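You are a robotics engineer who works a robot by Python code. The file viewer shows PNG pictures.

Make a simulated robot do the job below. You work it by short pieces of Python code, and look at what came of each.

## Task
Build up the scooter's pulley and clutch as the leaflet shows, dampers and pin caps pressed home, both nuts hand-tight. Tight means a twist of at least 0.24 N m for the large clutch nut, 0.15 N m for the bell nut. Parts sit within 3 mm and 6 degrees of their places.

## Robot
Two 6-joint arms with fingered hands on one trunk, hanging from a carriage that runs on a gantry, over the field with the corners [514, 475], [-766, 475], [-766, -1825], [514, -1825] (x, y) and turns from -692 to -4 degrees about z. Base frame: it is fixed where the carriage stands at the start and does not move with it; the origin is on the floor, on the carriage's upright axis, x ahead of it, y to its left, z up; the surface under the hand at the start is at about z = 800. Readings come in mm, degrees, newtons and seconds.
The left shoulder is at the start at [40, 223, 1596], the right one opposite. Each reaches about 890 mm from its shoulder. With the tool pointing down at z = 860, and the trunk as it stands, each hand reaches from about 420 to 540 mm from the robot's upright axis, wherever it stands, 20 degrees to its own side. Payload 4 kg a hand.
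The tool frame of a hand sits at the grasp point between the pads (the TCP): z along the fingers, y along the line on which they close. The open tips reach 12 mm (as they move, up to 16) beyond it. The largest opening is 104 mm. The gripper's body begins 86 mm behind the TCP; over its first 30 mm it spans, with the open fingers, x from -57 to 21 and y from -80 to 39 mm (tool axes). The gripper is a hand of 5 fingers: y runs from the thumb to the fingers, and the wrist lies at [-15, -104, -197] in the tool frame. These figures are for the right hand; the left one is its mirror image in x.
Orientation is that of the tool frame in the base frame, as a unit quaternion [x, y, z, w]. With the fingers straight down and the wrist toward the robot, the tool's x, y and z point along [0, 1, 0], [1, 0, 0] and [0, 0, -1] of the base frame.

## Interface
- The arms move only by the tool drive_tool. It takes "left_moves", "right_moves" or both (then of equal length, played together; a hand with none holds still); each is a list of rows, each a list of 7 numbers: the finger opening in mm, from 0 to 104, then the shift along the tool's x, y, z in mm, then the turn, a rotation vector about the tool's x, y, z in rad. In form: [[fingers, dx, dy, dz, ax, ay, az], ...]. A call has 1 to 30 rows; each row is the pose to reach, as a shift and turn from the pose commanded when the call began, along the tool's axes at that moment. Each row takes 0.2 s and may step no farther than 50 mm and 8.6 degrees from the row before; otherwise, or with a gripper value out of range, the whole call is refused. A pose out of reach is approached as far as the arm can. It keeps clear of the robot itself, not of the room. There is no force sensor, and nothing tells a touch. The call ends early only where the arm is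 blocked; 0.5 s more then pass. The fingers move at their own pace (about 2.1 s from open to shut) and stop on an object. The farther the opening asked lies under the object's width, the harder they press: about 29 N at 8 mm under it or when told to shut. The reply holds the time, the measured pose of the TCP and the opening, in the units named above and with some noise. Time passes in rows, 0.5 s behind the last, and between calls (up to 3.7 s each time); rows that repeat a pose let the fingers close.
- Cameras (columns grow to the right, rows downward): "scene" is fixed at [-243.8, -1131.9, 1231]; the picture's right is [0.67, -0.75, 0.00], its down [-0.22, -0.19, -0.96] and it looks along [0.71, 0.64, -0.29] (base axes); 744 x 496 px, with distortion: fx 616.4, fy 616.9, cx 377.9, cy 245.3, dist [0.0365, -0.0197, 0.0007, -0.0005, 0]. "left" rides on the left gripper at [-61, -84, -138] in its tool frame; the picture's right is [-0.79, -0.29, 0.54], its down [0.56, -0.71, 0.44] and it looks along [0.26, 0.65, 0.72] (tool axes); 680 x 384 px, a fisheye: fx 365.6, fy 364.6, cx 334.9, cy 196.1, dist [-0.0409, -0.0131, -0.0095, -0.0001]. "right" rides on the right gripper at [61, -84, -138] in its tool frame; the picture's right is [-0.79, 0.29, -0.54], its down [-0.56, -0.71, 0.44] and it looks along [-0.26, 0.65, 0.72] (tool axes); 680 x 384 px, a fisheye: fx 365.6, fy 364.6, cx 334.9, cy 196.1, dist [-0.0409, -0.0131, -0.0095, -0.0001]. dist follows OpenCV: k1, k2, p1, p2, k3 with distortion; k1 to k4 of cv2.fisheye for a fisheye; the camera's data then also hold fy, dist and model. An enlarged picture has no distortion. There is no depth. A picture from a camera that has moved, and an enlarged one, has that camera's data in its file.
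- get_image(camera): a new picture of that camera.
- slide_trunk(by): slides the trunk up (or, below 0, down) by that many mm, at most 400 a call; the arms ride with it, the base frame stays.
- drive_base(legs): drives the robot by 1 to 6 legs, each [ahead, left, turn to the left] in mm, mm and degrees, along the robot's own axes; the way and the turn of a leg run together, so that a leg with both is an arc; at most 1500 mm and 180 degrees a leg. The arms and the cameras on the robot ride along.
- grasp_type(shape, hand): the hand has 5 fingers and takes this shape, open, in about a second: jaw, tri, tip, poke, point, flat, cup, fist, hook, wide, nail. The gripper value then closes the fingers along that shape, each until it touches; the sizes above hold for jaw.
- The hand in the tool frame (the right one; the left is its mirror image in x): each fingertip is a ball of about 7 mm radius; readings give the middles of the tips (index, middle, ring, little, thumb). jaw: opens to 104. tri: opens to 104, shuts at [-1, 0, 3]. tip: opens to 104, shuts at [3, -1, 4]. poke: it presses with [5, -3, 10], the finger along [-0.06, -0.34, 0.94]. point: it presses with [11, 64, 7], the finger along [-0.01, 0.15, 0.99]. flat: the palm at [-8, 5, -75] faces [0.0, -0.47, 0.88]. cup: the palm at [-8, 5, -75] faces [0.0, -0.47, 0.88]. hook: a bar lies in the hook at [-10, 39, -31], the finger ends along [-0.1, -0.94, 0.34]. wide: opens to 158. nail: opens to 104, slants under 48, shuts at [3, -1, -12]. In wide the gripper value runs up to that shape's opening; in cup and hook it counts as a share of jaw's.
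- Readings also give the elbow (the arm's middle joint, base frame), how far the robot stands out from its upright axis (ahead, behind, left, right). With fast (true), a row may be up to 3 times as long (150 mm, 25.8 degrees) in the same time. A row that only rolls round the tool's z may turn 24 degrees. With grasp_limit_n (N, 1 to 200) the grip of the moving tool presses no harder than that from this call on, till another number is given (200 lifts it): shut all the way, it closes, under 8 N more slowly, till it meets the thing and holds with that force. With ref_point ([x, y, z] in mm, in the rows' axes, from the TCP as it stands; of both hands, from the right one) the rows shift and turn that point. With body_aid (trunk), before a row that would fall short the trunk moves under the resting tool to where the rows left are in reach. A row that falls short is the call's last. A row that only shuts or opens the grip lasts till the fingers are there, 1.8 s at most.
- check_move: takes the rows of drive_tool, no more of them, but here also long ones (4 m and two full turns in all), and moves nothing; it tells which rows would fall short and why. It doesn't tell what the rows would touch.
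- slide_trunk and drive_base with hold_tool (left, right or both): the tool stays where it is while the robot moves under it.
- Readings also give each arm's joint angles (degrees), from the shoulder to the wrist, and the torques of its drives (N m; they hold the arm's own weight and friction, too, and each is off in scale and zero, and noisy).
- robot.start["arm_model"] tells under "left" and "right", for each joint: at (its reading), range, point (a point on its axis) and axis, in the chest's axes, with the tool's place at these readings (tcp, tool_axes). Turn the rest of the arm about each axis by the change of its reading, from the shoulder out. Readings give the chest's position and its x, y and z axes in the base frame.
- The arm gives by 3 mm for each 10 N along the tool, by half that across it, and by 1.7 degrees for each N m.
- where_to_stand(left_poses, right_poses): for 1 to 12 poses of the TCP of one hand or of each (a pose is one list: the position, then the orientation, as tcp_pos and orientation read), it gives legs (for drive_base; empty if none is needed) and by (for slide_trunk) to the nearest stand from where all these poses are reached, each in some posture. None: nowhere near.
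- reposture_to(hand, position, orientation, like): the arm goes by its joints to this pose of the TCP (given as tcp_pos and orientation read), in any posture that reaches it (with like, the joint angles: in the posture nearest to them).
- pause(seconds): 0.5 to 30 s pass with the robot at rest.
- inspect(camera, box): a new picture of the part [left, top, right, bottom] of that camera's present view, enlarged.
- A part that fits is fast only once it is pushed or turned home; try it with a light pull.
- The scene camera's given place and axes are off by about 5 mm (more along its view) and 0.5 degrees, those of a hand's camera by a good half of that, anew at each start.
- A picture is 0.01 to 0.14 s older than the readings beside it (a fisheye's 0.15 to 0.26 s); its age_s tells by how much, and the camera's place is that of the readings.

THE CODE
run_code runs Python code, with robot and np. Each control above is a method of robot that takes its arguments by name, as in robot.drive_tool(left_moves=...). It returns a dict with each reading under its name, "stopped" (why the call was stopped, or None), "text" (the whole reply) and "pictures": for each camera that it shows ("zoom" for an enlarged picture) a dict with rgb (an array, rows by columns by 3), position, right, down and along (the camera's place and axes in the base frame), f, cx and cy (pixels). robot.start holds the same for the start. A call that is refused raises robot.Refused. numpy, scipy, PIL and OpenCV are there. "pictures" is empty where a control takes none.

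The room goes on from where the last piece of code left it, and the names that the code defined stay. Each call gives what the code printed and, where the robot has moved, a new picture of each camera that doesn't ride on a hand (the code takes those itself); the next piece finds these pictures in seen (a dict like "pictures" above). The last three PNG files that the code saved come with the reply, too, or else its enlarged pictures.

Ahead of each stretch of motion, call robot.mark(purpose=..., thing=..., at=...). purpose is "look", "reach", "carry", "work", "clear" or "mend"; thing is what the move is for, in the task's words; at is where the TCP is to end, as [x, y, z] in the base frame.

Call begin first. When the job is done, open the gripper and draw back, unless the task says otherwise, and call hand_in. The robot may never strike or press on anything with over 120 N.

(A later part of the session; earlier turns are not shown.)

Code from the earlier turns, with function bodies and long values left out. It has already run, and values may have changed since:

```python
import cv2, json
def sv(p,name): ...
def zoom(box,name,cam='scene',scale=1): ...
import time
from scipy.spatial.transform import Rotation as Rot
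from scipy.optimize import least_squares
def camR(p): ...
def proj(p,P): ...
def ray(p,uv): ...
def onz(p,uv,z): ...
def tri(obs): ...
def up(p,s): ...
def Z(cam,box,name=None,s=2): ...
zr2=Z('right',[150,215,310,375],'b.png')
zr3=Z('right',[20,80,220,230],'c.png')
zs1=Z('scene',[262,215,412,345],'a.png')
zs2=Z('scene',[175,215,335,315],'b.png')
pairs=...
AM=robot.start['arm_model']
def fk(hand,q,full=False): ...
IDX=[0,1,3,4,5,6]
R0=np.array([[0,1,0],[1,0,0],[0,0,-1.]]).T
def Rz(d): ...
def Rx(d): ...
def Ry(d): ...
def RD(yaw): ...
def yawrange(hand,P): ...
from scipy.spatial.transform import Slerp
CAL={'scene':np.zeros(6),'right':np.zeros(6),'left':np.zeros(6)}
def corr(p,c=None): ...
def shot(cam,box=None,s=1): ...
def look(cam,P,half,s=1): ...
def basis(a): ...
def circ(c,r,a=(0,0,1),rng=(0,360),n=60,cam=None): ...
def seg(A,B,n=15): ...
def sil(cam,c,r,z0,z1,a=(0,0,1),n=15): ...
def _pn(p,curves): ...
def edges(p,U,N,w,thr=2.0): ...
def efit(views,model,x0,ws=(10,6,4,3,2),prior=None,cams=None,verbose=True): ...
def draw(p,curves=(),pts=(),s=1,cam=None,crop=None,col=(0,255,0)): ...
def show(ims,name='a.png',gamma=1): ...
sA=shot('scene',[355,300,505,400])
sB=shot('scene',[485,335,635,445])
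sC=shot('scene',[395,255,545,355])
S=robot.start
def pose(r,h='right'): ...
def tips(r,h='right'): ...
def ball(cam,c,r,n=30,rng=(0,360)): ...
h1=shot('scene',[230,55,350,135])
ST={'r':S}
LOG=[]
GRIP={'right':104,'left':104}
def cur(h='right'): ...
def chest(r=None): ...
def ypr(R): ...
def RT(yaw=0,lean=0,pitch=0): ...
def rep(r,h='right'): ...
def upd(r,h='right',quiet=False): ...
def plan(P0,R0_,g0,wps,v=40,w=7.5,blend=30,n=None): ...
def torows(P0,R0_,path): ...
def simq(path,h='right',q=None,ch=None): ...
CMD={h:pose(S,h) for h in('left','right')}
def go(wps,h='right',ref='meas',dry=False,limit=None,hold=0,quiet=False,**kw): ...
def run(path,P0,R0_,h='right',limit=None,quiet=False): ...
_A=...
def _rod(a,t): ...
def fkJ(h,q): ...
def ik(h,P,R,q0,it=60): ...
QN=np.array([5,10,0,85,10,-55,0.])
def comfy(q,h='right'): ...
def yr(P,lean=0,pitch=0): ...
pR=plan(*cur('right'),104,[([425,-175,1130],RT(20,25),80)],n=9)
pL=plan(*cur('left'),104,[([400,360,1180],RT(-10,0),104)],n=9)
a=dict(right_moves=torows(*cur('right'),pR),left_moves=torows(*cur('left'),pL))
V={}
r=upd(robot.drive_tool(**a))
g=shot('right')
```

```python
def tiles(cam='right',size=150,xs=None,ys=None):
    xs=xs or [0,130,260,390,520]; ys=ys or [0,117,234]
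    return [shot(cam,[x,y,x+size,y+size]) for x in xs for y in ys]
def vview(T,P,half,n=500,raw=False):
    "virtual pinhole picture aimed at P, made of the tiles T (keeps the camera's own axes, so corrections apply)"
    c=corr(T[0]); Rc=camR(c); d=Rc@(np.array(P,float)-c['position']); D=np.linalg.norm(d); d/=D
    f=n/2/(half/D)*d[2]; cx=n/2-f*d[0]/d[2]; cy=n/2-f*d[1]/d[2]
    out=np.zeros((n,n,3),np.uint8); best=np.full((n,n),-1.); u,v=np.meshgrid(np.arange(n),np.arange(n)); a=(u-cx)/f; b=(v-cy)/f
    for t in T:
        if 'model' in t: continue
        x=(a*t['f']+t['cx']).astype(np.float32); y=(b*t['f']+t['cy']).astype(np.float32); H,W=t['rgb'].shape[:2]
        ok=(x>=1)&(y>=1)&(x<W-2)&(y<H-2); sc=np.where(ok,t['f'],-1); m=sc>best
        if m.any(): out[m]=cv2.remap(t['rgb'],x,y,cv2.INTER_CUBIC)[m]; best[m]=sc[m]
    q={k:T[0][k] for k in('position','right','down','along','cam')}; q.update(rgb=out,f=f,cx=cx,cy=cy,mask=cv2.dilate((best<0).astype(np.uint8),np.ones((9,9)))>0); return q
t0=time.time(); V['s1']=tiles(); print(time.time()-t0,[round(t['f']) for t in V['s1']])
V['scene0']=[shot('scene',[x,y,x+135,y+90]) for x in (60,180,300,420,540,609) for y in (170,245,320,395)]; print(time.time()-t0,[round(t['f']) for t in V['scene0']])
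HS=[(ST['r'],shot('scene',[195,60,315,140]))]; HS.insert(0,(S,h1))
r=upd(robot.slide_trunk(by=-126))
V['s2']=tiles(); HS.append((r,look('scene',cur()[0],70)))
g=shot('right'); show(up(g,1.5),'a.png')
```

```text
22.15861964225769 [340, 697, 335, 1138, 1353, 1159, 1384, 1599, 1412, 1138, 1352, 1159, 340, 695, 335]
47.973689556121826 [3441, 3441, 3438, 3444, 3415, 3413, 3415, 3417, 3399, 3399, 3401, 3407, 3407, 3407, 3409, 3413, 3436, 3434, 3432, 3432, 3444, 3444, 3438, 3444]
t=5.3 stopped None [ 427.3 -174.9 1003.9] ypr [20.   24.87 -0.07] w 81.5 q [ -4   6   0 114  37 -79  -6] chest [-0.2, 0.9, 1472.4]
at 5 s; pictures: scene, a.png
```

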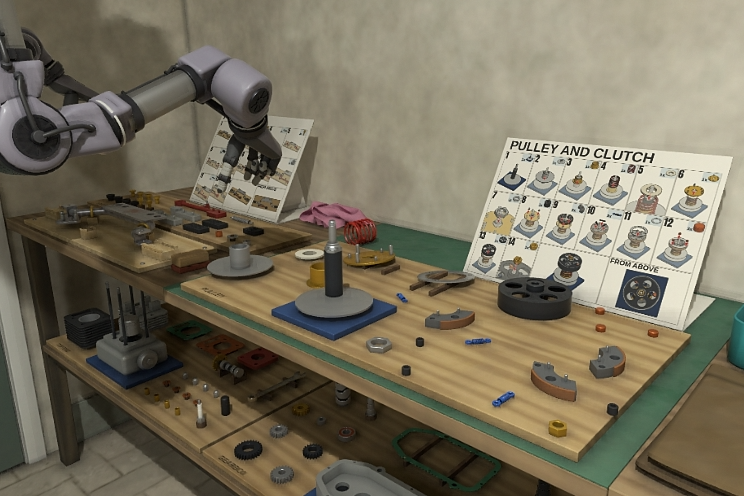

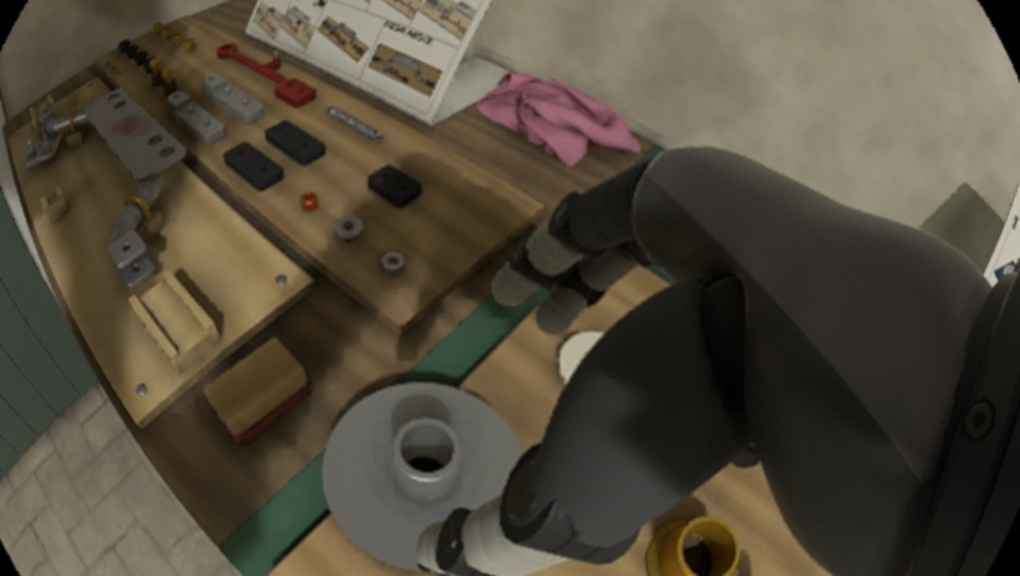

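```python
OBS=[]  # (landmark, view name, picture, uv)
def add(l,v,p,uv): OBS.append((l,v,{k:p[k] for k in p if k not in('rgb','sm','mask')},np.array(uv,float)))
for k,((a,ua),(b,ub)) in pairs.items():
    if k!='boardcorner': add(k,'scene',a,ua); add(k,'s0',b,ub)
for k,a,ua,b,ub in [('fnut',zs2,(667,275),zr3,(484,290)),('bush',zs2,(406,188),zr3,(124,51)),('post',zs2,(531,218),zr3,(308,168)),('screw',zs2,(274,336),zr3,(57,278)),('hub',zs2,(593,323),zr3,(575,659)),('e1',zs1,(1221,609),zr2,(1171,130)),('e2',zs1,(1265,657),zr2,(1238,241))]:
    add(k,'scene',a,ua); add(k,'s0',b,ub)
LM={l:tri([(corr(p),uv) for ll,v,p,uv in OBS if ll==l])[0] for l in set(o[0] for o in OBS)}
LM['collar']=np.array([515,-310,848.]); LM['sh1']=onz(up(sA,1.6),(613,148),828); LM['sh1b']=onz(up(sA,1.6),(793,137),828)
LM['sh2']=onz(up(sB,1.6),(528,316),828); LM['sh3']=onz(up(sB,1.6),(991,163),828); LM['rh']=onz(up(sC,1.6),(332,205),826)
def grid(items,n=200,cols=7):
    ims=[];
    for nm,p,P in items:
        im=draw(p,pts=[P]); cv2.putText(im,nm,(2,12),0,.45,(255,255,0),1); ims.append(im)
    while len(ims)%cols: ims.append(np.zeros_like(ims[0]))
    return np.vstack([np.hstack(ims[i:i+cols]) for i in range(0,len(ims),cols)])
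G=[(v+' '+l,vview(V[v],LM[l],h,200),LM[l]) for v,l,h in [(v,l,h) for v in('s1','s2') for l,h in(('fnut',20),('bush',20),('post',20),('screw',20),('hub',32),('collar',35),('washer',35))]+[('s0',l,h) for l,h in(('collar',35),('sh1',25),('sh1b',25),('sh2',35),('sh3',35),('rh',25),('shafttop',15))]+[('scene0',l,h) for l,h in(('collar',35),('sh1',25),('sh1b',25),('sh2',35),('sh3',35),('rh',25),('shafttop',15))]]
show(grid(G),'a.png',gamma=.75)
```

```text
at 5 s; pictures: a.png
```

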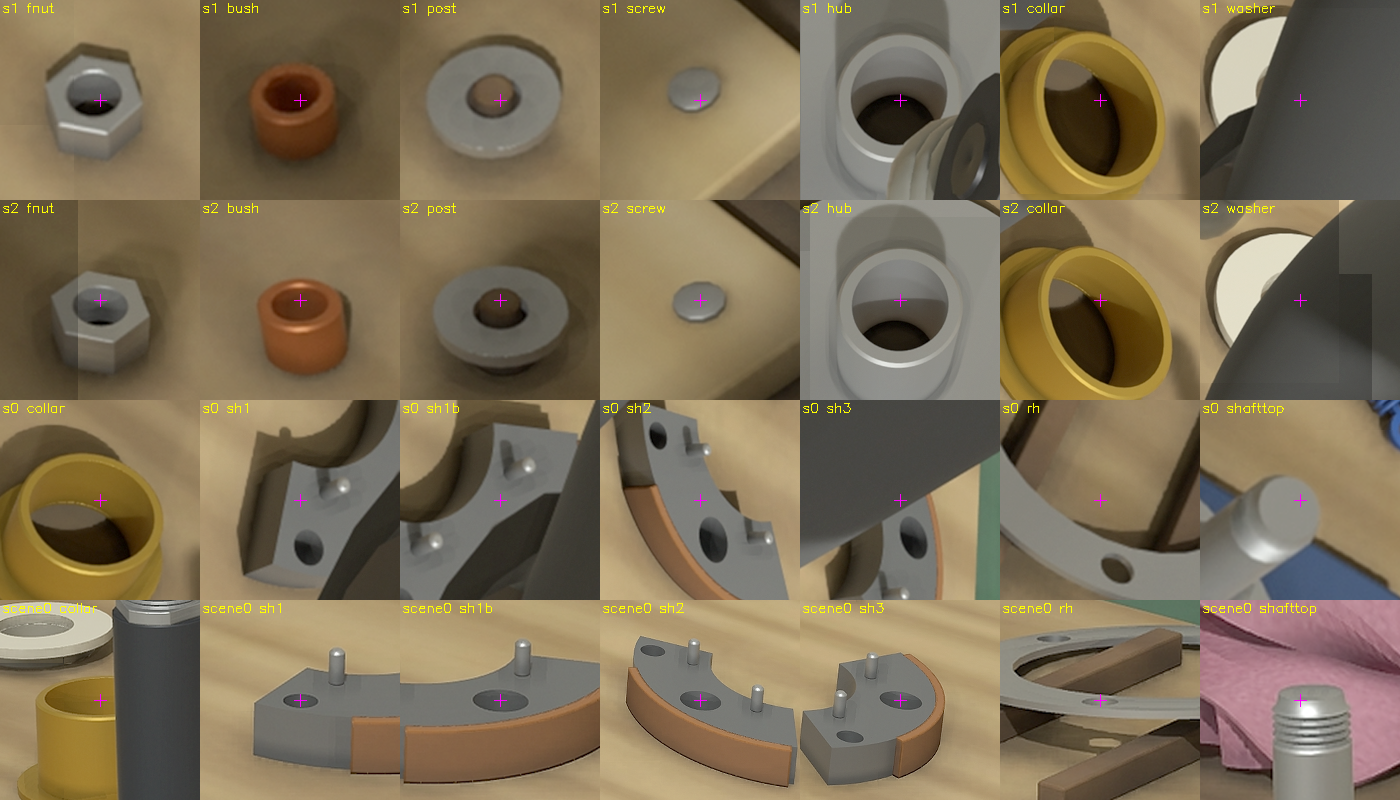

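```python
clicks={0:(94,92),1:(293,95),2:(494,94),3:(694,88),4:(899,97),5:(1100,111),7:(100,305),8:(300,304),9:(500,302),10:(699,300),11:(900,305),12:(1105,319),
14:(91,513),15:(308,547),17:(713,539),18:(914,536),19:(1117,568),22:(300,701),24:(700,700),25:(900,700),26:(1100,701)}
for i,(u,v) in clicks.items():
    nm,p,P=G[i]; vn,l=nm.split(); add(l,'scene' if vn=='scene0' else vn,p,(u%200,v%200))
LM.pop('sh1b')
VP={}  # per-view pose corrections (camera axes)
def cam_of(p,v,cal=None,vp=None):
    cal=cal or CAL; vp=VP if vp is None else vp
    return corr(p,cal[p['cam']]+vp.get(v,np.zeros(6)))
VPRIOR={}  # view -> (expected correction, sigma)
SAMEZ=[('sh1','sh2','sh3'),('e1','e2')]
def ba(verbose=True,sig=.25):
    ls=sorted(set(o[0] for o in OBS)); vs=sorted(set(o[1] for o in OBS)-{'scene'})
    x0=np.r_[CAL['scene'],CAL['right'],np.concatenate([VP.get(v,np.zeros(6)) for v in vs]),np.concatenate([LM[l] for l in ls])]
    def un(x):
        return {'scene':x[:6],'right':x[6:12]},{v:x[12+6*i:18+6*i] for i,v in enumerate(vs)},{l:x[12+6*len(vs)+3*i:15+6*len(vs)+3*i] for i,l in enumerate(ls)}
    pre=[(l,v,p['cam'],camR(p),p['position'],np.array([(uv[0]-p['cx'])/p['f'],(uv[1]-p['cy'])/p['f'],1])) for l,v,p,uv in OBS]
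    def ro(x):
        cal,vp,lm=un(x); out=[]; cc={v:cal['scene' if v=='scene' else 'right']+vp.get(v,0) for v in vs+['scene']}; RR={v:Rot.from_rotvec(c[:3]).as_matrix() for v,c in cc.items()}
        for l,v,cm,R,pos,d in pre:
            X=RR[v].T@(R@(lm[l]-pos)-cc[v][3:]); d=d/np.linalg.norm(d); out.append(X-d*(X@d))
        return np.array(out)
    def f(x):
        cal,vp,lm=un(x); r=ro(x)/sig; n=np.linalg.norm(r,axis=1,keepdims=True)+1e-9; r=r/n*np.sqrt(4*np.log1p(n*n/4))
        o=[r.ravel(),cal['scene']/np.r_[[np.radians(.35)]*3,3.5,3.5,6],cal['right']/np.r_[[np.radians(.22)]*3,2,2,3]]
        for v in vs:
            m,s=VPRIOR.get(v,(np.zeros(6),np.r_[[np.radians(.1)]*3,[.7]*3])); o.append((vp[v]-m)/s)
        for g_ in SAMEZ:
            zs=np.array([lm[l][2] for l in g_ if l in lm]); o.append((zs-zs.mean())/.1)
        return np.concatenate(o)
    s=least_squares(f,x0,x_scale='jac'); cal,vp,lm=un(s.x); CAL.update(cal); VP.update(vp); LM.update(lm)
    C=np.linalg.inv(s.jac.T@s.jac); sd=np.sqrt(np.diag(C)); _,_,lsd=un(sd)
    if verbose:
        e=np.linalg.norm(ro(s.x),axis=1); print('rms',np.sqrt((e**2).mean()).round(2),[(o[0],o[1],round(x,2)) for o,x in zip(OBS,e) if x>.5])
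        for k in cal: print(k,np.degrees(cal[k][:3]),cal[k][3:])
        for k in vp: print(k,np.degrees(vp[k][:3]),vp[k][3:])
    return lsd
lsd=ba(sig=.5)
for l in sorted(LM): print(l,LM[l],lsd[l])
```

```text
rms 0.16 []
scene [-0.01 -0.13  0.12] [-1.2   1.05 -2.84]
right [-0.11 -0.02  0.17] [-0.73 -0.99  2.23]
s0 [0.01 0.05 0.05] [ 0.22 -0.19  0.33]
s1 [-0.09  0.03  0.02] [ 0.06  0.54 -0.24]
s2 [ 0.05 -0.08 -0.03] [-0.37 -0.47  0.03]
bush [568.52 116.16 826.44] [3.14 3.5  3.58]
collar [ 510.39 -310.46  847.71] [2.68 2.09 3.35]
e1 [ 550.61 -468.03  821.56] [2.86 2.35 3.1 ]
e2 [ 535.11 -494.02  821.55] [2.82 2.37 3.1 ]
fnut [569.04   6.27 824.06] [3.   2.84 3.43]
hub [ 449.46 -133.31  867.67] [2.42 2.11 2.95]
pinL1 [ 677.99 -242.79  841.22] [3.4  2.51 3.33]
pinL2 [ 618.5  -298.69  848.39] [3.09 2.36 3.17]
pinL3 [ 696.74 -321.45  851.16] [3.47 2.46 3.28]
pinS1 [ 641.76 -253.92  830.28] [3.22 2.45 3.3 ]
pinS2 [ 644.9  -326.27  839.53] [3.22 2.39 3.24]
pinS3 [ 705.84 -287.65  834.73] [3.54 2.51 3.38]
post [568.05  60.49 828.94] [3.06 3.14 3.48]
rh [ 630.42 -492.92  831.65] [3.2  2.47 3.21]
screw [495.41  66.34 813.19] [2.78 3.04 3.44]
sh1 [ 488.15 -589.59  830.78] [2.76 2.49 3.07]
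sh2 [ 435.68 -820.39  830.8 ] [2.87 3.13 3.07]
sh3 [ 548.36 -858.87  830.8 ] [3.29 3.38 3.08]
shafttop [ 419.8  -435.72  978.92] [2.29 2.07 2.46]
washer [ 598.53 -175.89  826.04] [3.05 2.5  3.3 ]
at 5 s; pictures: none, as the robot has not moved
```

```python
CMD['right']=(np.array([426.5,-174.5,1004.3]),RT(20,24.92,0))
def rep(r,h='right'):
    P,R=pose(r,h); Pc,Rc=CMD[h]
    print('t=%.1f'%r['clock'],r['stopped'] or '',P,'ypr',ypr(R),'| -cmd',P-Pc,np.degrees(Rot.from_matrix(R@Rc.T).as_rotvec()),'w',r[h+'_grip_width'],'q',np.round(r[h+'_joint angles']).astype(int),'cz',r['chest position'][2])
def mv(wps,**k): return go(wps,ref='cmd',**k)
def tcp_for(X,R,off): return np.array(X,float)-R@np.array(off,float)
UP=lambda d:np.array([0,0,d*1.])
R=RT(20,25); P=tcp_for([*LM['hub'][:2],851],R,[-.5,0,3.5])
w=[(P+UP(55),R,70),(P,R,70,20)]
mv(w,dry=True)
r=mv(w); print(r['right_fingertips'])
a=look('right',cur()[0],55); b=look('scene',cur()[0],50)
T=tips(r); show([draw(a,[circ(LM['hub'],15.5)],T),draw(b,[circ(LM['hub'],15.5)],T)],'a.png',gamma=.8)
```

```text
7 rows; err 0.0 qmin [ -3.  -2.   0.  81.  33. -77. -25.] qmax [  3.   4.   0. 111.  37. -58.  -9.] step 7.0
every row is in reach
right fingertips at the last pose, as now bent (base frame): [[490.0, -108.0, 855.0], [496.0, -125.0, 847.0], [459.0, -180.0, 893.0], [462.0, -198.0, 893.0], [404.0, -149.0, 852.0]]
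t=7.0  [ 449.8 -133.6  854.4] ypr [20.03 25.05  0.05] | -cmd [-0.01  0.68  0.02] [0.03 0.07 0.03] w 69.2 q [  2  -2   0  81  36 -58 -24] cz 1472.4
[[9.2, 42.3, 3.5], [-10.0, 42.0, 3.8], [-26.3, -7.1, -56.7], [-41.6, -9.8, -62.3], [0.0, -42.5, 3.0]]
at 7 s; pictures: scene, a.png
```

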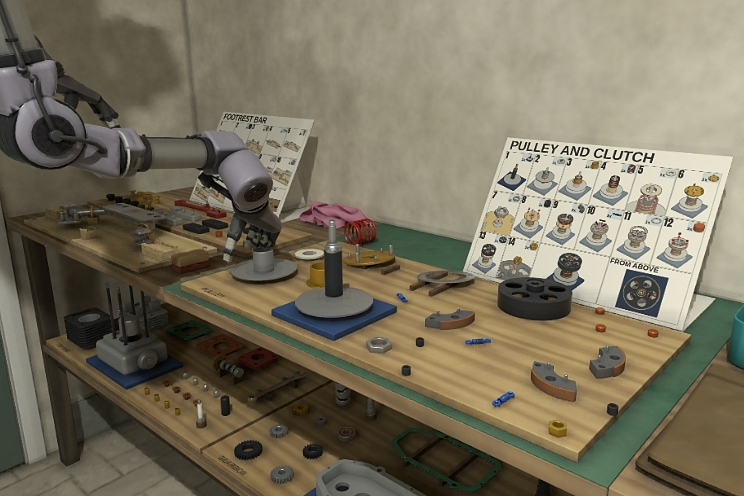

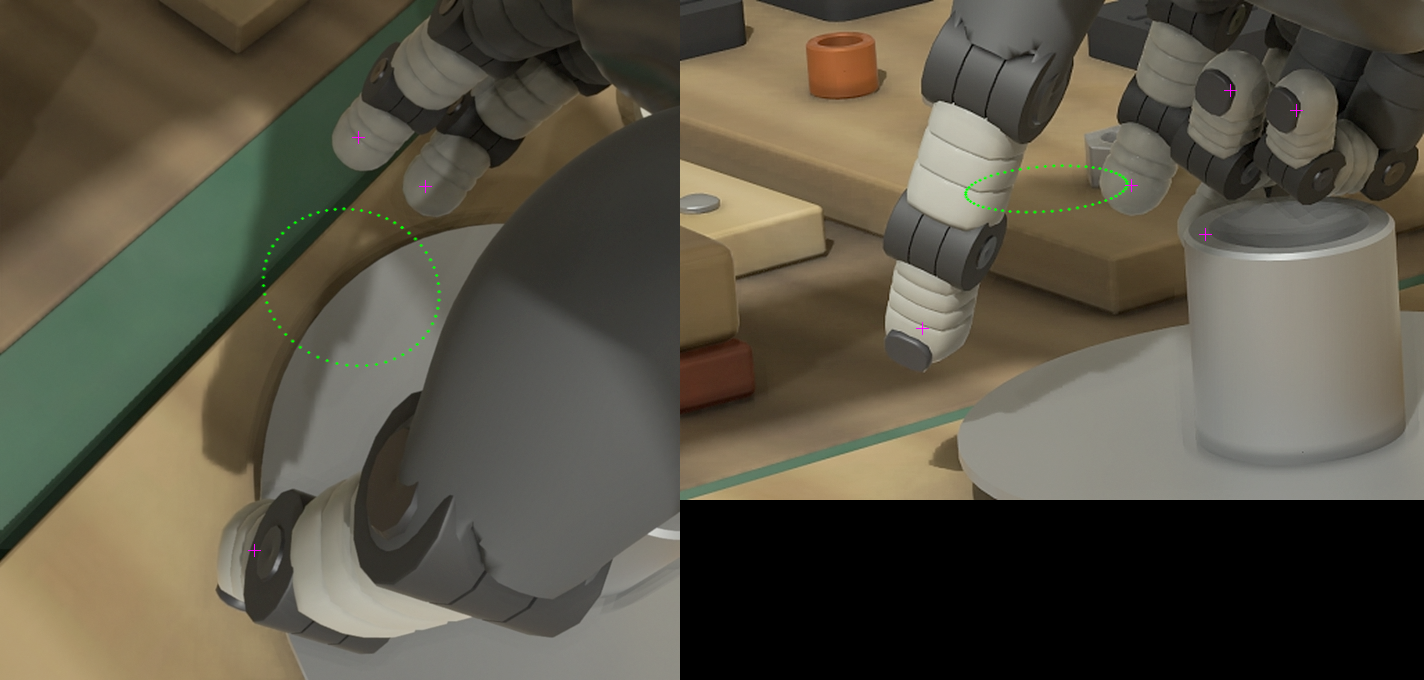

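```python
def m_sheave(x,c,i):
    C=np.array(x[:3]); return [circ(C,x[3],rng=(-100,100),cam=c),circ(C+UP(x[5]),x[4],rng=(-110,110),cam=c,n=80)]+sil(c,C,x[6],-38,-4)
old=[vview(V['s2'],LM['hub']-UP(25),85,800),vview(V['scene0'],LM['hub']-UP(25),85,800),vview(V['s0'],LM['hub']-UP(25),85,800)]
def m_sh0(x,c,i):
    C=np.array(x[:3]); return [circ(C,x[3]),circ(C+UP(x[5]),x[4],rng=(80,280),cam=c,n=80)]+sil(c,C,x[6],-38,-4)
for o,v in zip(old,('s2','scene','s0')): o['vp']=VP.get(v,np.zeros(6))
_corr0=corr
def corr(p,c=None):
    if c is None: c=CAL[p['cam']]+p.get('vp',0)
    return _corr0(p,c)
xs=efit(old,m_sh0,[*LM['hub'],15.5,65,-42,20])
show([draw(o,m_sh0(xs,corr(o),0),s=.6) for o in old],'a.png')
b=look('scene',[440,-185,845],55); a=shot('right',[250,150,560,384]); 
print(onz(corr(b),(372,150),867.7))
show([a,b],'b.png')
```

```text
fit [ 449.83 -133.06  867.34   15.23   65.23  -38.77   19.96] ['89% in, med 0.30', '83% in, med 0.31', '77% in, med 0.72']
[ 440.13 -186.78  867.7 ]
at 7 s; pictures: a.png, b.png
```

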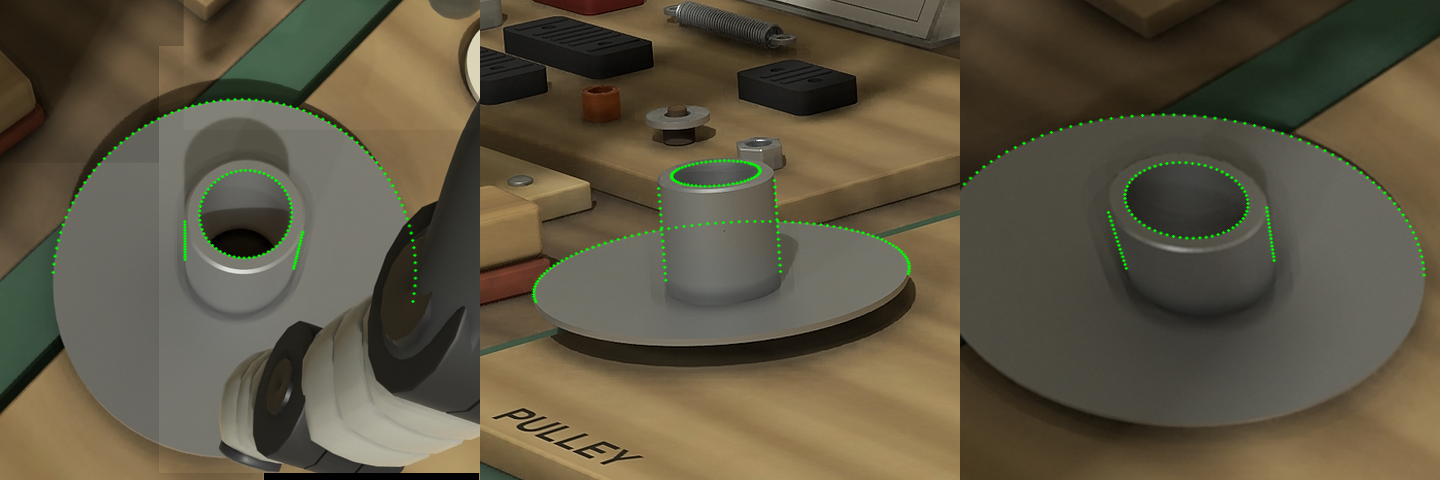

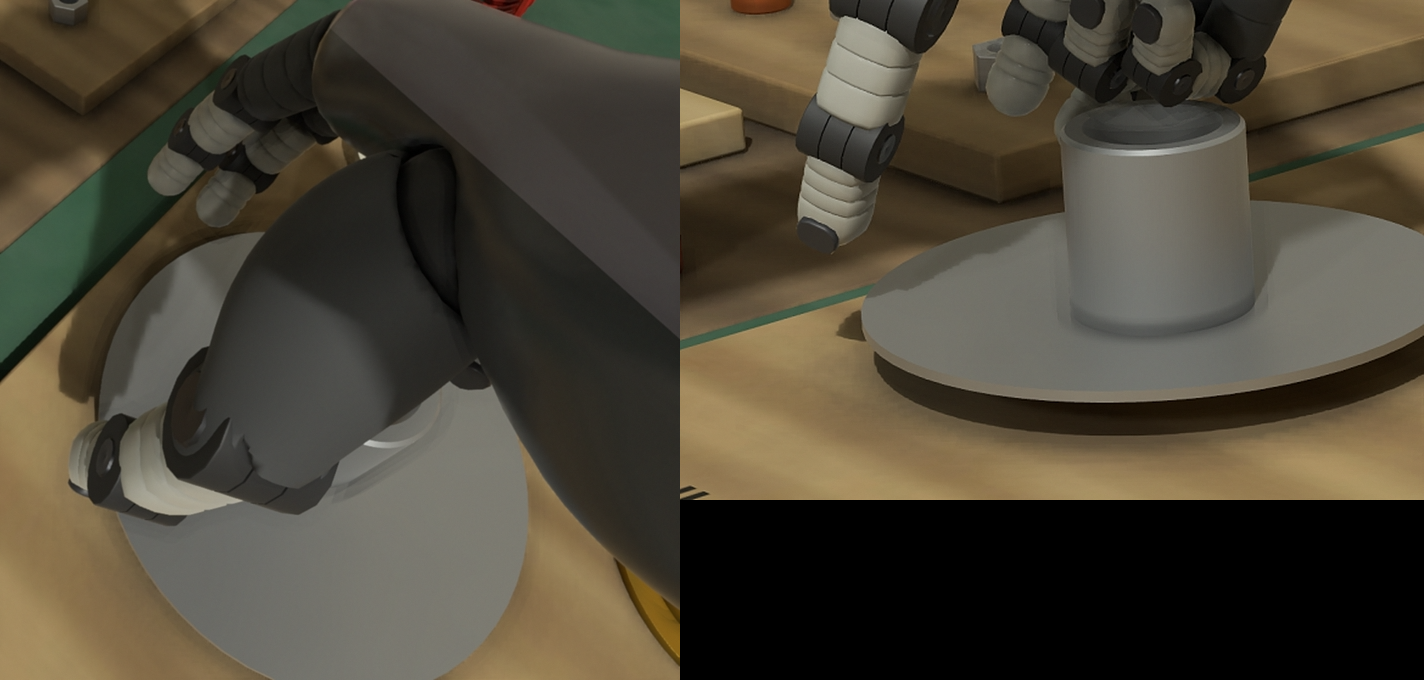

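```python
def m_sh1(x,c,i):
    C=np.array(x[:3]); o=[circ(C+UP(-38.77),65.23,rng=(70,290) if i==0 else (0,360),cam=c,n=90)]
    if i==0: o+=[circ(C,15.23)]+sil(c,C,19.96,-36,-4)
    return o
x0=onz(corr(b),(474,127),867.4); print(x0)
xn=efit([b,a],m_sh1,x0,ws=(16,10,6,4,3,2))
show([draw(b,m_sh1(xn,corr(b),0),s=.8),draw(a,m_sh1(xn,corr(a),1),s=.6)],'a.png')
```

```text
[ 465.7  -189.26  867.4 ]
fit [ 465.9  -188.54  867.96] ['74% in, med 0.25', '26% in, med 1.01']
at 7 s; pictures: a.png
```

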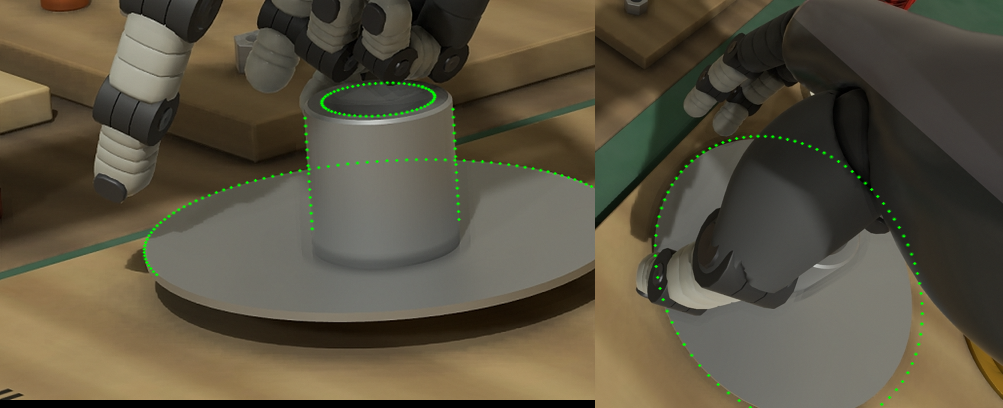

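```python
def ax(tx,ty): a=np.array([np.radians(tx),np.radians(ty),1.]); return a/np.linalg.norm(a)
def m_sh2(x,c,i):
    C=np.array(x[:3]); A=ax(*x[3:5]); o=[circ(C-A*38.77,65.23,A,rng=(0,360),cam=c,n=120)]
    if i==0: o+=[circ(C,15.23,A)]+sil(c,C,19.96,-36,-4,A)
    return o
x1=efit([b],m_sh2,[*xn,0,0],ws=(6,4,3,2))
x2=efit([b,a],m_sh2,x1,ws=(30,20,16,10,6,4,3,2))
show([draw(b,m_sh2(x2,corr(b),0),s=.8),draw(a,m_sh2(x2,corr(a),1),s=.9)],'a.png')
print({k:a[k] for k in ('position','f','cx','cy','age_s')})
```

```text
fit [ 468.78 -184.58  866.54    0.02    0.15] ['78% in, med 0.27']
fit [ 466.91 -186.88  866.11   -0.69   -0.91] ['48% in, med 0.79', '21% in, med 1.05']
{'position': array([ 371.8, -165.9, 1004.1]), 'f': 611.5, 'cx': 162.4, 'cy': 169.1, 'age_s': 0.234}
at 7 s; pictures: a.png
```

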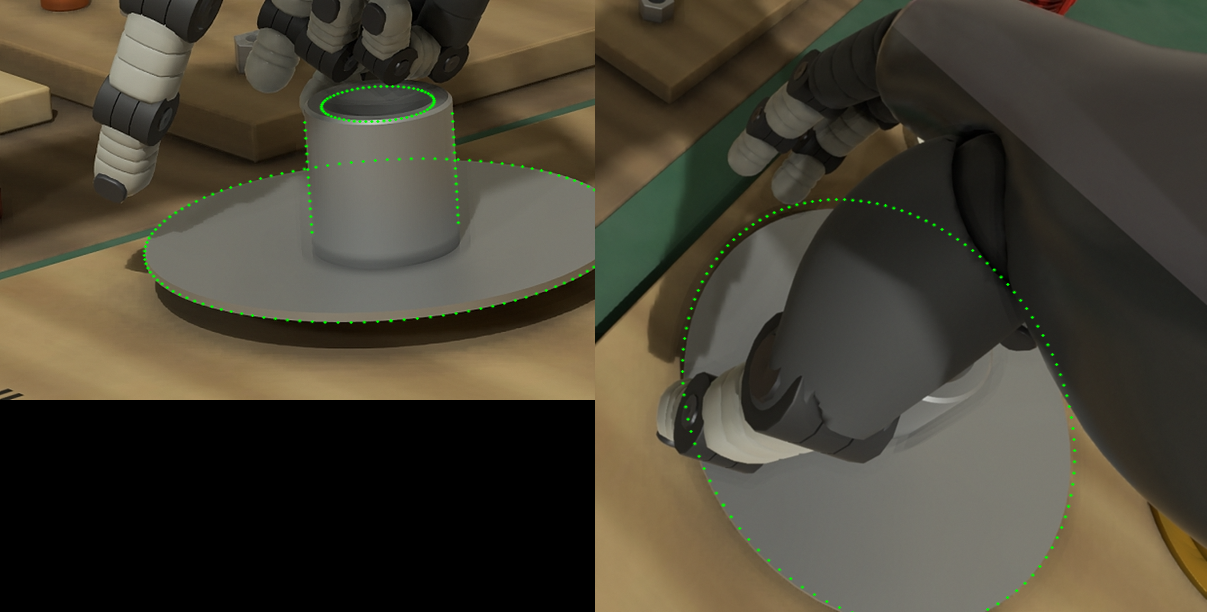

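```python
V['s3']=tiles(xs=[130,260,390],ys=[60,150,234])
robot.mark(purpose='mend',thing='moving sheave',at=[467,-188,854])
R=RT(20,25); P0=CMD['right'][0]; P=tcp_for([467,-187,850],R,[-.5,0,3.5])
r=mv([(P0+[3,-8,10],R,70,20),(P+UP(8),R,66,25),(P,R,62,15)])
a=look('right',cur()[0]-UP(10),75); b=look('scene',cur()[0],50)
T=tips(r); C=np.array([467,-187,867.4]); show([draw(a,[circ(C,15.23)],T),draw(b,[circ(C,15.23)],T)],'a.png',gamma=.8)
```

```text
t=8.5  [ 466.2 -187.4  853.4] ypr [19.97 24.84 -0.23] | -cmd [-1.15  0.56  0.02] [-0.07 -0.27 -0.03] w 62.1 q [  6   6   0  77  44 -58 -27] cz 1472.4
at 8 s; pictures: scene, a.png
```

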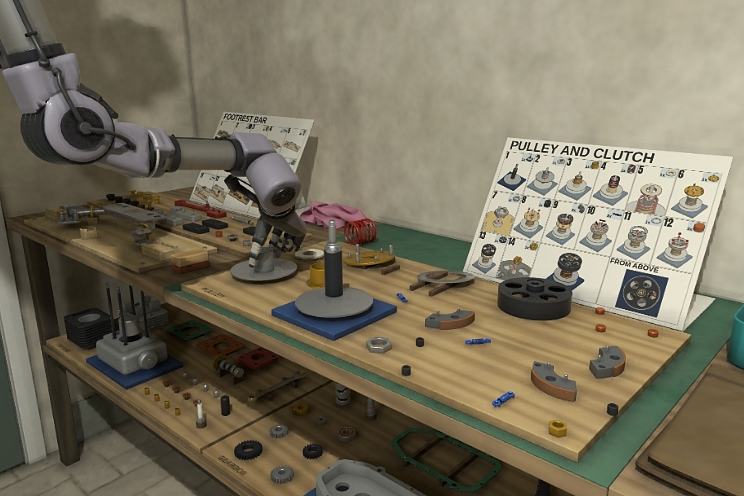

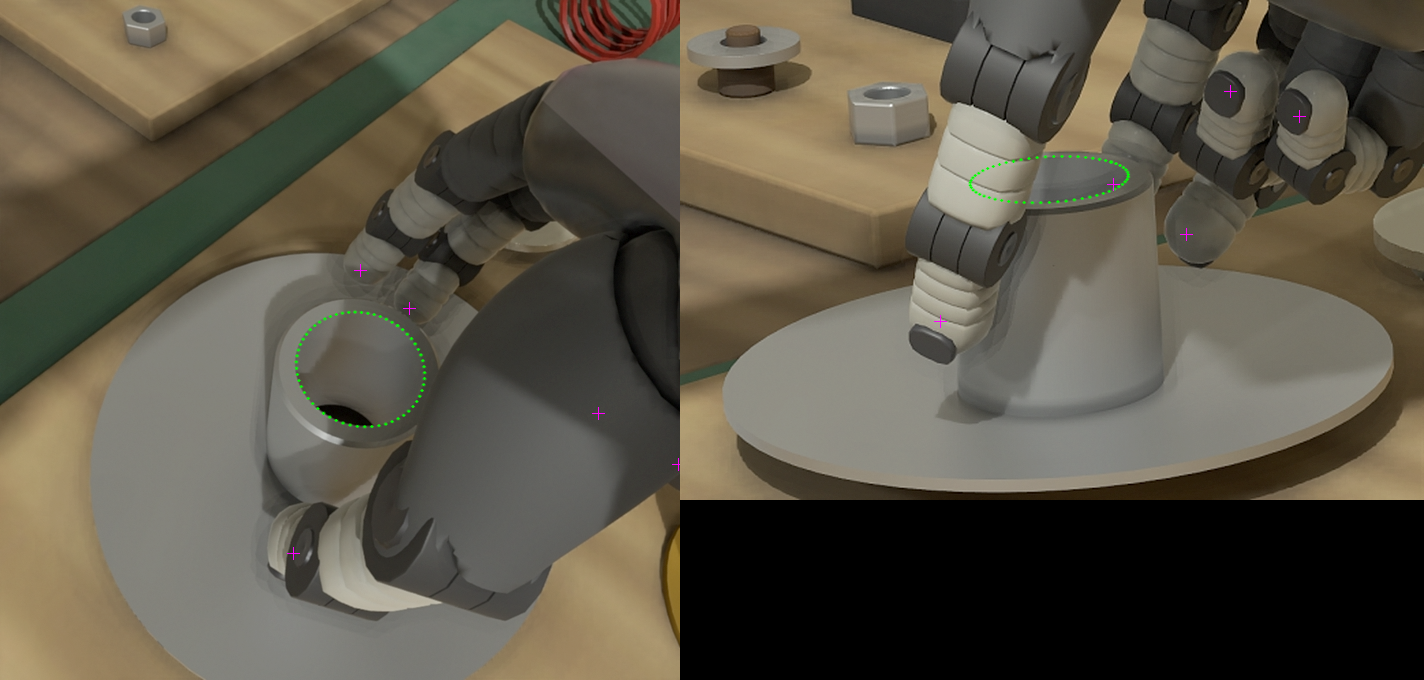

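```python
V['s4']=tiles(xs=[130,260,390],ys=[60,150,234]); V['sceneB']=[b]
def vv(v,P,half,n=500):
    p=vview(V[v],P,half,n); p['vp']=VP.get(v,np.zeros(6)); return p
CO=[]; CR={}   # circle observations; radii
RK={}          # landmark -> radius key
def cobs(l,v,rng=(0,360),half=None,n=500,ws=(14,8,5,3,2),p=None):
    r0=CR[RK[l]]; p=p or vv(v,LM[l],half or r0*1.25+3,n)
    m=lambda x,c,i:[circ([x[0],x[1],LM[l][2]],x[2],rng=rng,cam=c,n=90)]
    x=efit([p],m,[*LM[l][:2],r0],ws=ws,prior=[5,5,.03*r0],verbose=False); c=corr(p)
    C=m(x,c,0); U,N=_pn(c,C); E,ok=edges(p,U,N,2); ok&=abs(((U-E)*N).sum(1))<1.2
    C2=m(x+[0,0,.1],c,0); fs=abs(((proj(c,C2[0])-U)*N).sum(1))/.1*np.linalg.norm(LM[l]-c['position'])/c['f']
    D=np.c_[(E[ok,0]-p['cx'])/p['f'],(E[ok,1]-p['cy'])/p['f'],np.ones(ok.sum())]
    vn='scene' if p['cam']=='scene' else v
    CO[:]=[o for o in CO if not(o[0]==l and o[1]==vn)]
    CO.append((l,vn,camR(p),p['position'],D,np.minimum(fs[ok],1.3)))
    im=draw(p,[C[0][ok]]); im=cv2.resize(im,(250,250),interpolation=cv2.INTER_AREA); cv2.putText(im,'%s %s %d'%(v,l,ok.sum()),(2,12),0,.45,(255,255,0),1); return im
def mosaic(ims,cols=6):
    ims=list(ims)
    while len(ims)%cols: ims.append(np.zeros_like(ims[0]))
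    return np.vstack([np.hstack(ims[i:i+cols]) for i in range(0,len(ims),cols)])
for l,C,k,r_ in [('hub',xs[:3],'bore',15.23),('rimA',xs[:3]-UP(38.8),'rim',65.2),('hubB',[467,-187,867.4],'bore',15.23),('rimB',[467,-187,828.6],'rim',65.2),('washer',LM['washer'],'wi',15.3),('washerO',LM['washer'],'wo',30),('collar',LM['collar'],'ci',20.3),('fixed',[419.8,-435.7,836],'frim',65)]:
    LM[l]=np.array(C,float); RK[l]=k; CR[k]=r_
ims=[cobs('hub',v) for v in('s0','s1','s2','scene0')]+[cobs('rimA',v,(75,285)) for v in('s0','s1','s2','scene0')]+[cobs('hubB',v) for v in('s4','sceneB')]+[cobs('rimB',v,(60,300),ws=(20,14,8,5,3,2)) for v in('s3','s4','sceneB')]
ims+=[cobs(l,v,rg) for l,rg in(('washer',(0,360)),('washerO',(80,280)),('collar',(0,360)),('fixed',(70,290))) for v in('s0','scene0')]+[cobs('collar',v) for v in('s1','s2')]
G=[(v+' '+l,vv(v,LM[l],20,250),LM[l]) for v in('s3','s4') for l in('fnut','post','bush')]
ims+=[np.zeros_like(ims[0])]+[draw(p,pts=[P]) for _,p,P in G]
show(mosaic(ims),'a.png',gamma=.8)
```

```text
at 8 s; pictures: a.png
```

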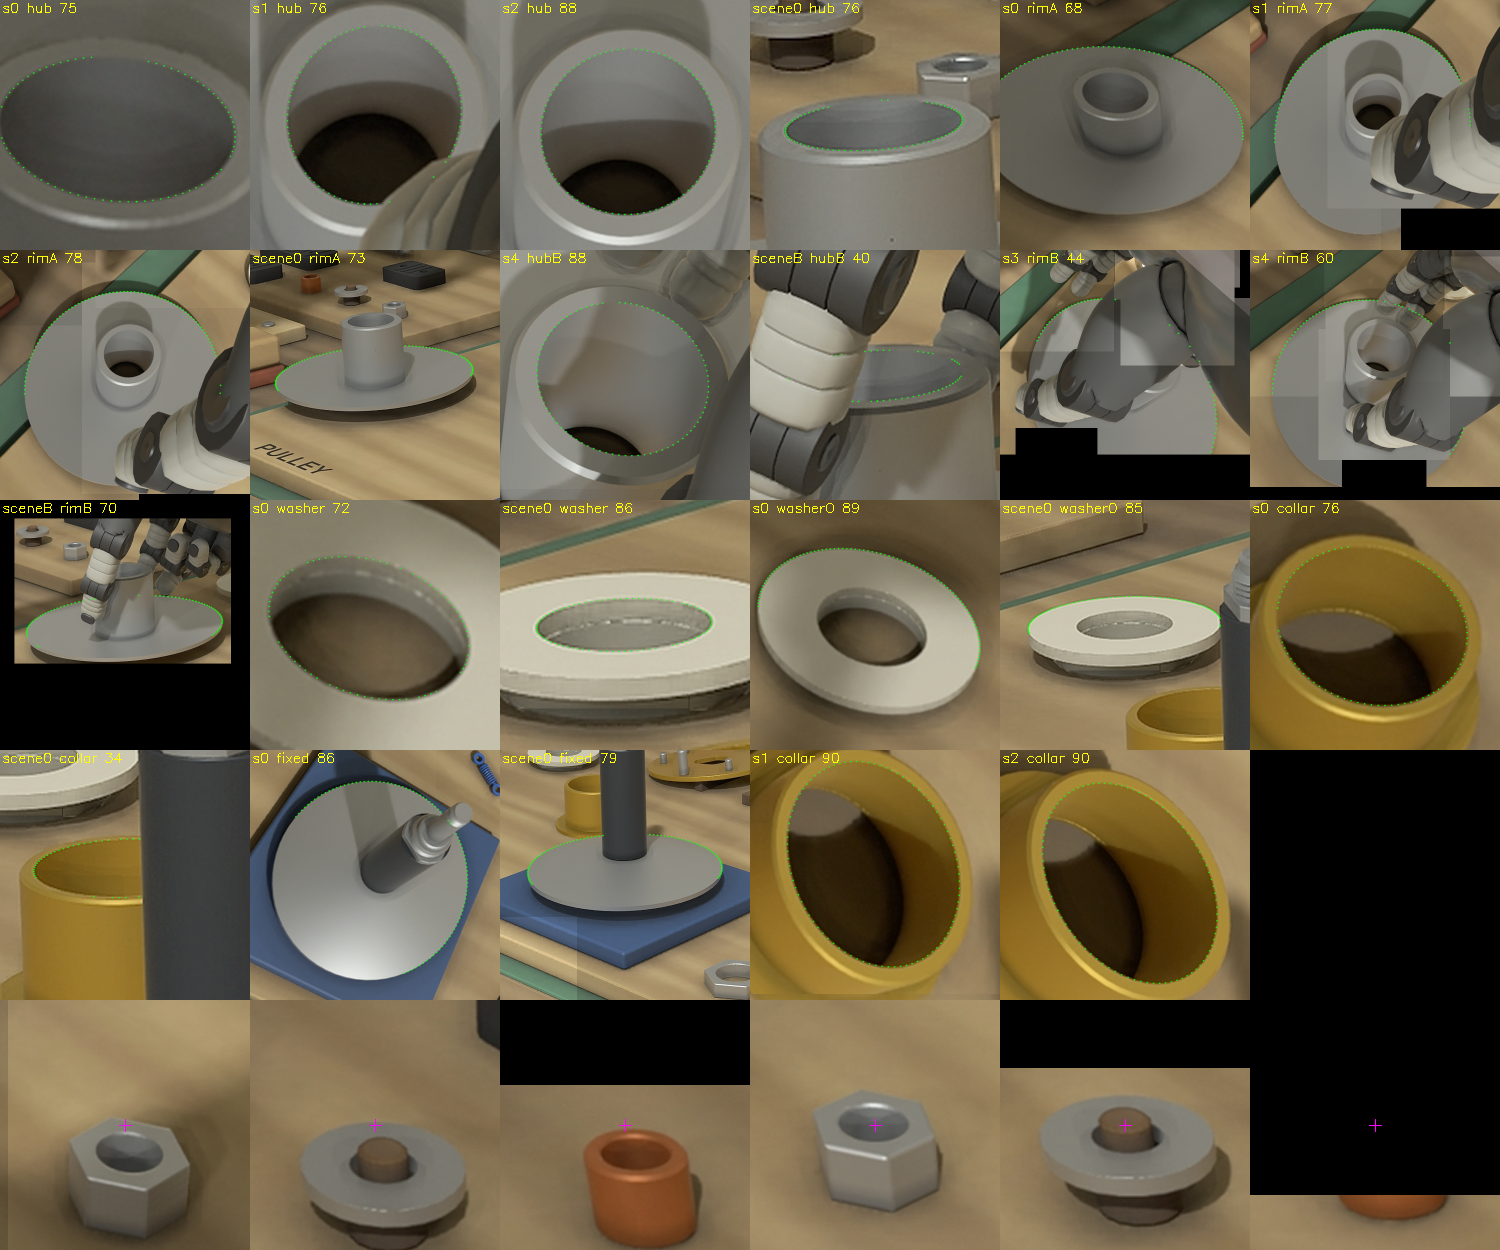

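```python
for i,(u,v) in {0:(129,153),1:(382,152),2:(635,154),3:(873,122),4:(1127,121)}.items():
    nm,p,P=G[i]; vn,l=nm.split(); add(l,vn,p,(u%250,v))
OBS[:]=[o for o in OBS if o[0] not in('hub','washer','collar')]
VPRIOR['s3']=(np.zeros(6),np.r_[[np.radians(.3)]*3,[5]*3])
SAMEZ=[('sh1','sh2','sh3'),('e1','e2'),('washer','washerO'),('rimA','rimB'),('hub','hubB')]
SAMEXY=[('hub','rimA'),('hubB','rimB'),('washer','washerO'),('fixed','shafttop')]
EXTRA=[]
def ba(verbose=True,sig=.25):
    ls=sorted(set(o[0] for o in OBS+CO)); vs=sorted(set(o[1] for o in OBS+CO)-{'scene'}); rs=sorted(set(RK[o[0]] for o in CO))
    x0=np.r_[CAL['scene'],CAL['right'],np.concatenate([VP.get(v,np.zeros(6)) for v in vs]),np.concatenate([LM[l] for l in ls]),[CR[k] for k in rs]]
    n1=12+6*len(vs); n2=n1+3*len(ls)
    def un(x): return {'scene':x[:6],'right':x[6:12]},{v:x[12+6*i:18+6*i] for i,v in enumerate(vs)},{l:x[n1+3*i:n1+3+3*i] for i,l in enumerate(ls)},dict(zip(rs,x[n2:]))
    pre=[(l,v,camR(p),p['position'],np.array([(uv[0]-p['cx'])/p['f'],(uv[1]-p['cy'])/p['f'],1])) for l,v,p,uv in OBS]
    def ro(x):
        cal,vp,lm,cr=un(x); out=[];o2=[]; cc={v:cal['scene' if v=='scene' else 'right']+vp.get(v,0) for v in vs+['scene']}; RR={v:cv2.Rodrigues(c[:3])[0] for v,c in cc.items()}
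        for l,v,R,pos,d in pre:
            X=RR[v].T@(R@(lm[l]-pos)-cc[v][3:]); d=d/np.linalg.norm(d); out.append(X-d*(X@d))
        for l,v,R,pos,D,fs in CO:
            o=pos+R.T@cc[v][3:]; Dw=D@RR[v].T@R; X=o+Dw*((lm[l][2]-o[2])/Dw[:,2:]); o2.append((np.linalg.norm(X[:,:2]-lm[l][:2],axis=1)-cr[RK[l]])*fs)
        return np.array(out),o2
    def f(x):
        cal,vp,lm,cr=un(x); r,o2=ro(x); r=r/sig; n=np.linalg.norm(r,axis=1,keepdims=True)+1e-9; r=r/n*np.sqrt(4*np.log1p(n*n/4))
        o=[r.ravel(),cal['scene']/np.r_[[np.radians(.35)]*3,3.5,3.5,6],cal['right']/np.r_[[np.radians(.22)]*3,2,2,3]]
        for e in o2: e=e/.15; o.append(np.sign(e)*np.sqrt(4*np.log1p(e*e/4))*np.sqrt(5/90))
        for v in vs:
            m,s=VPRIOR.get(v,(np.zeros(6),np.r_[[np.radians(.1)]*3,[.7]*3])); o.append((vp[v]-m)/s)
        for g_ in SAMEZ:
            zs=np.array([lm[l][2] for l in g_ if l in lm]); o.append((zs-zs.mean())/.1)
        for a_,b_ in SAMEXY: o.append((lm[a_][:2]-lm[b_][:2])/.15)
        for e in EXTRA: o.append(np.atleast_1d(e(cal,vp,lm,cr)))
        return np.concatenate(o)
    s=least_squares(f,x0,x_scale='jac',max_nfev=30); cal,vp,lm,cr=un(s.x); CAL.update(cal); VP.update(vp); LM.update(lm); CR.update(cr)
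    C=np.linalg.pinv(s.jac.T@s.jac); sd=np.sqrt(np.diag(C)); _,_,lsd,_=un(sd)
    if verbose:
        e,o2=ro(s.x); e=np.linalg.norm(e,axis=1); print('rms',np.sqrt((e**2).mean()).round(2),[(o[0],o[1],round(x,2)) for o,x in zip(OBS,e) if x>.5],[(o[0],o[1],np.median(abs(x)).round(2)) for o,x in zip(CO,o2) if np.median(abs(x))>.15])
        for k in cal: print(k,np.degrees(cal[k][:3]),cal[k][3:])
        for k in vp: print(k,np.degrees(vp[k][:3]),vp[k][3:])
        print({k:round(float(v),2) for k,v in cr.items()})
    return lsd
lsd=ba()
for l in ('shafttop','fixed','hubB','rimB','collar','washer','e1','sh1','sh2'): print(l,LM[l],lsd[l])
```

```text
rms 0.17 [] []
scene [ 0.06 -0.19  0.21] [-1.63  2.43 -1.08]
right [-0.17 -0.05  0.19] [-1.92 -1.97  1.2 ]
s0 [0.02 0.02 0.06] [ 0.11 -0.23  0.66]
s1 [-0.09  0.07  0.11] [ 0.08  0.62 -0.82]
s2 [ 0.07 -0.07 -0.1 ] [-0.56 -0.79  0.23]
s3 [ 0.02  0.04 -0.12] [-0.04 -3.26 -3.94]
s4 [-0.03 -0.04 -0.02] [0.13 0.21 0.07]
{'bore': 15.25, 'ci': 20.19, 'frim': 65.18, 'rim': 65.11, 'wi': 15.37, 'wo': 31.13}
shafttop [ 419.49 -434.04  978.63] [1.88 1.64 1.75]
fixed [ 419.45 -434.07  840.98] [1.88 1.64 1.95]
hubB [ 466.19 -185.67  867.89] [1.94 1.46 1.92]
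rimB [ 466.21 -185.68  829.24] [1.94 1.47 1.99]
collar [ 509.54 -308.74  849.79] [1.98 1.58 1.95]
washer [ 597.66 -174.3   826.7 ] [2.16 1.64 2.02]
e1 [ 550.07 -466.06  821.33] [2.08 1.83 2.01]
sh1 [ 487.69 -587.69  830.2 ] [2.05 1.95 2.01]
sh2 [ 434.93 -818.51  830.23] [2.17 2.38 2.02]
at 8 s; pictures: none, as the robot has not moved
```

```python
def plan(P0,R0_,g0,wps,v=40,w=7.5,blend=30,n=None,_old=plan):
    fine=_old(P0,R0_,g0,wps,v,w,blend,n)
    return fine
import inspect as _i
def plan(P0,R0_,g0,wps,v=40,w=7.0,blend=30,n=None):
    Ps=[np.array(P0,float)];Rs=[R0_];Gs=[g0];Vs=[]
    for k in wps:
        Ps.append(Ps[-1] if k[0] is None else np.array(k[0],float)); Rs.append(Rs[-1] if k[1] is None else k[1]); Gs.append(Gs[-1] if k[2] is None else k[2]); Vs.append(k[3] if len(k)>3 else v)
    T=[0]
    for i in range(len(wps)):
        a=np.degrees(Rot.from_matrix(Rs[i+1]@Rs[i].T).magnitude())
        T.append(T[-1]+max(np.linalg.norm(Ps[i+1]-Ps[i])/Vs[i],a/w,1e-2))
    T=np.array(T); sl=Slerp(T,Rot.from_matrix(np.array(Rs))); Ps=np.array(Ps)
    pos=lambda t:np.array([np.interp(t,T,Ps[:,k]) for k in range(3)])
    def posb(t):
        for i in range(1,len(T)-1):
            la=np.linalg.norm(Ps[i]-Ps[i-1]);lb=np.linalg.norm(Ps[i+1]-Ps[i])
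            if min(la,lb)<1e-3 or blend<=0: continue
            ta=(T[i]-T[i-1])*min(.45,blend/la); tb=(T[i+1]-T[i])*min(.45,blend/lb)
            if T[i]-ta<t<T[i]+tb:
                u=.5*(t-T[i]+ta)/ta if t<T[i] else .5+.5*(t-T[i])/tb
                return (1-u)**2*pos(T[i]-ta)+2*u*(1-u)*Ps[i]+u*u*pos(T[i]+tb)
        return pos(t)
    N=n or (int(np.ceil(T[-1]+2)) if T[-1]>1.2 else (2 if T[-1]>.1 else 1))
    wt=np.ones(N)
    if N>=4: wt[0]=.5; wt[-2]=.45; wt[-1]=.06
    elif N>=2: wt[-1]=.1
    ts=np.minimum(np.cumsum(wt)/wt.sum()*T[-1],T[-1])
    return [(posb(t),sl(t).as_matrix(),float(np.interp(t,T,Gs))) for t in ts]
def grip(g,limit=None,h='right',n=1):
    P,R=CMD[h]; r=run([(P,R,g)]*n,P,R,h,limit); print('   tips',r[h+'_fingertips'][:2],r[h+'_fingertips'][4]); return r
robot.mark(purpose='reach',thing='moving sheave',at=[467,-188,854])
r=grip(25)
SH=np.array([419.5,-434.0,0])
robot.mark(purpose='carry',thing='moving sheave',at=[420,-435,985])
R=RT(0,25); P0=CMD['right'][0]; P=tcp_for(SH+UP(1026),R,[-.5,0,3.5])
w=[(P0+UP(110),RT(18,25),None,30),(np.r_[P[:2]+[15,110],1040],RT(8,25),None),(P,R,None,30)]
mv(w,dry=True,blend=60)
a=look('right',cur()[0]-UP(10),75); b=look('scene',cur()[0],50)
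T=tips(r); show([draw(a,[circ(LM['hubB'],15.23)],T),draw(b,[circ(LM['hubB'],15.23)],T)],'a.png',gamma=.8)
```

```text
t=10.2  [ 465.8 -187.7  852.9] ypr [19.97 24.84 -0.23] | -cmd [-1.55  0.26 -0.48] [-0.07 -0.27 -0.03] w 29.1 q [  6   6   0  76  44 -58 -27] cz 1472.4
   tips [[7.7, 22.0, 4.2], [-10.1, 21.1, 2.8]] [-1.3, -25.1, 1.9]
14 rows; err 0.0 qmin [-20.   6.   0.  80.  40. -71. -24.] qmax [  5.  60.   0. 113.  74. -37.  14.] step 8.0
every row is in reach
right fingertips at the last pose, as now bent (base frame): [[441.0, -426.0, 1029.0], [440.0, -443.0, 1022.0], [412.0, -485.0, 1074.0], [409.0, -501.0, 1071.0], [394.0, -435.0, 1026.0]]
at 10 s; pictures: scene, a.png
```

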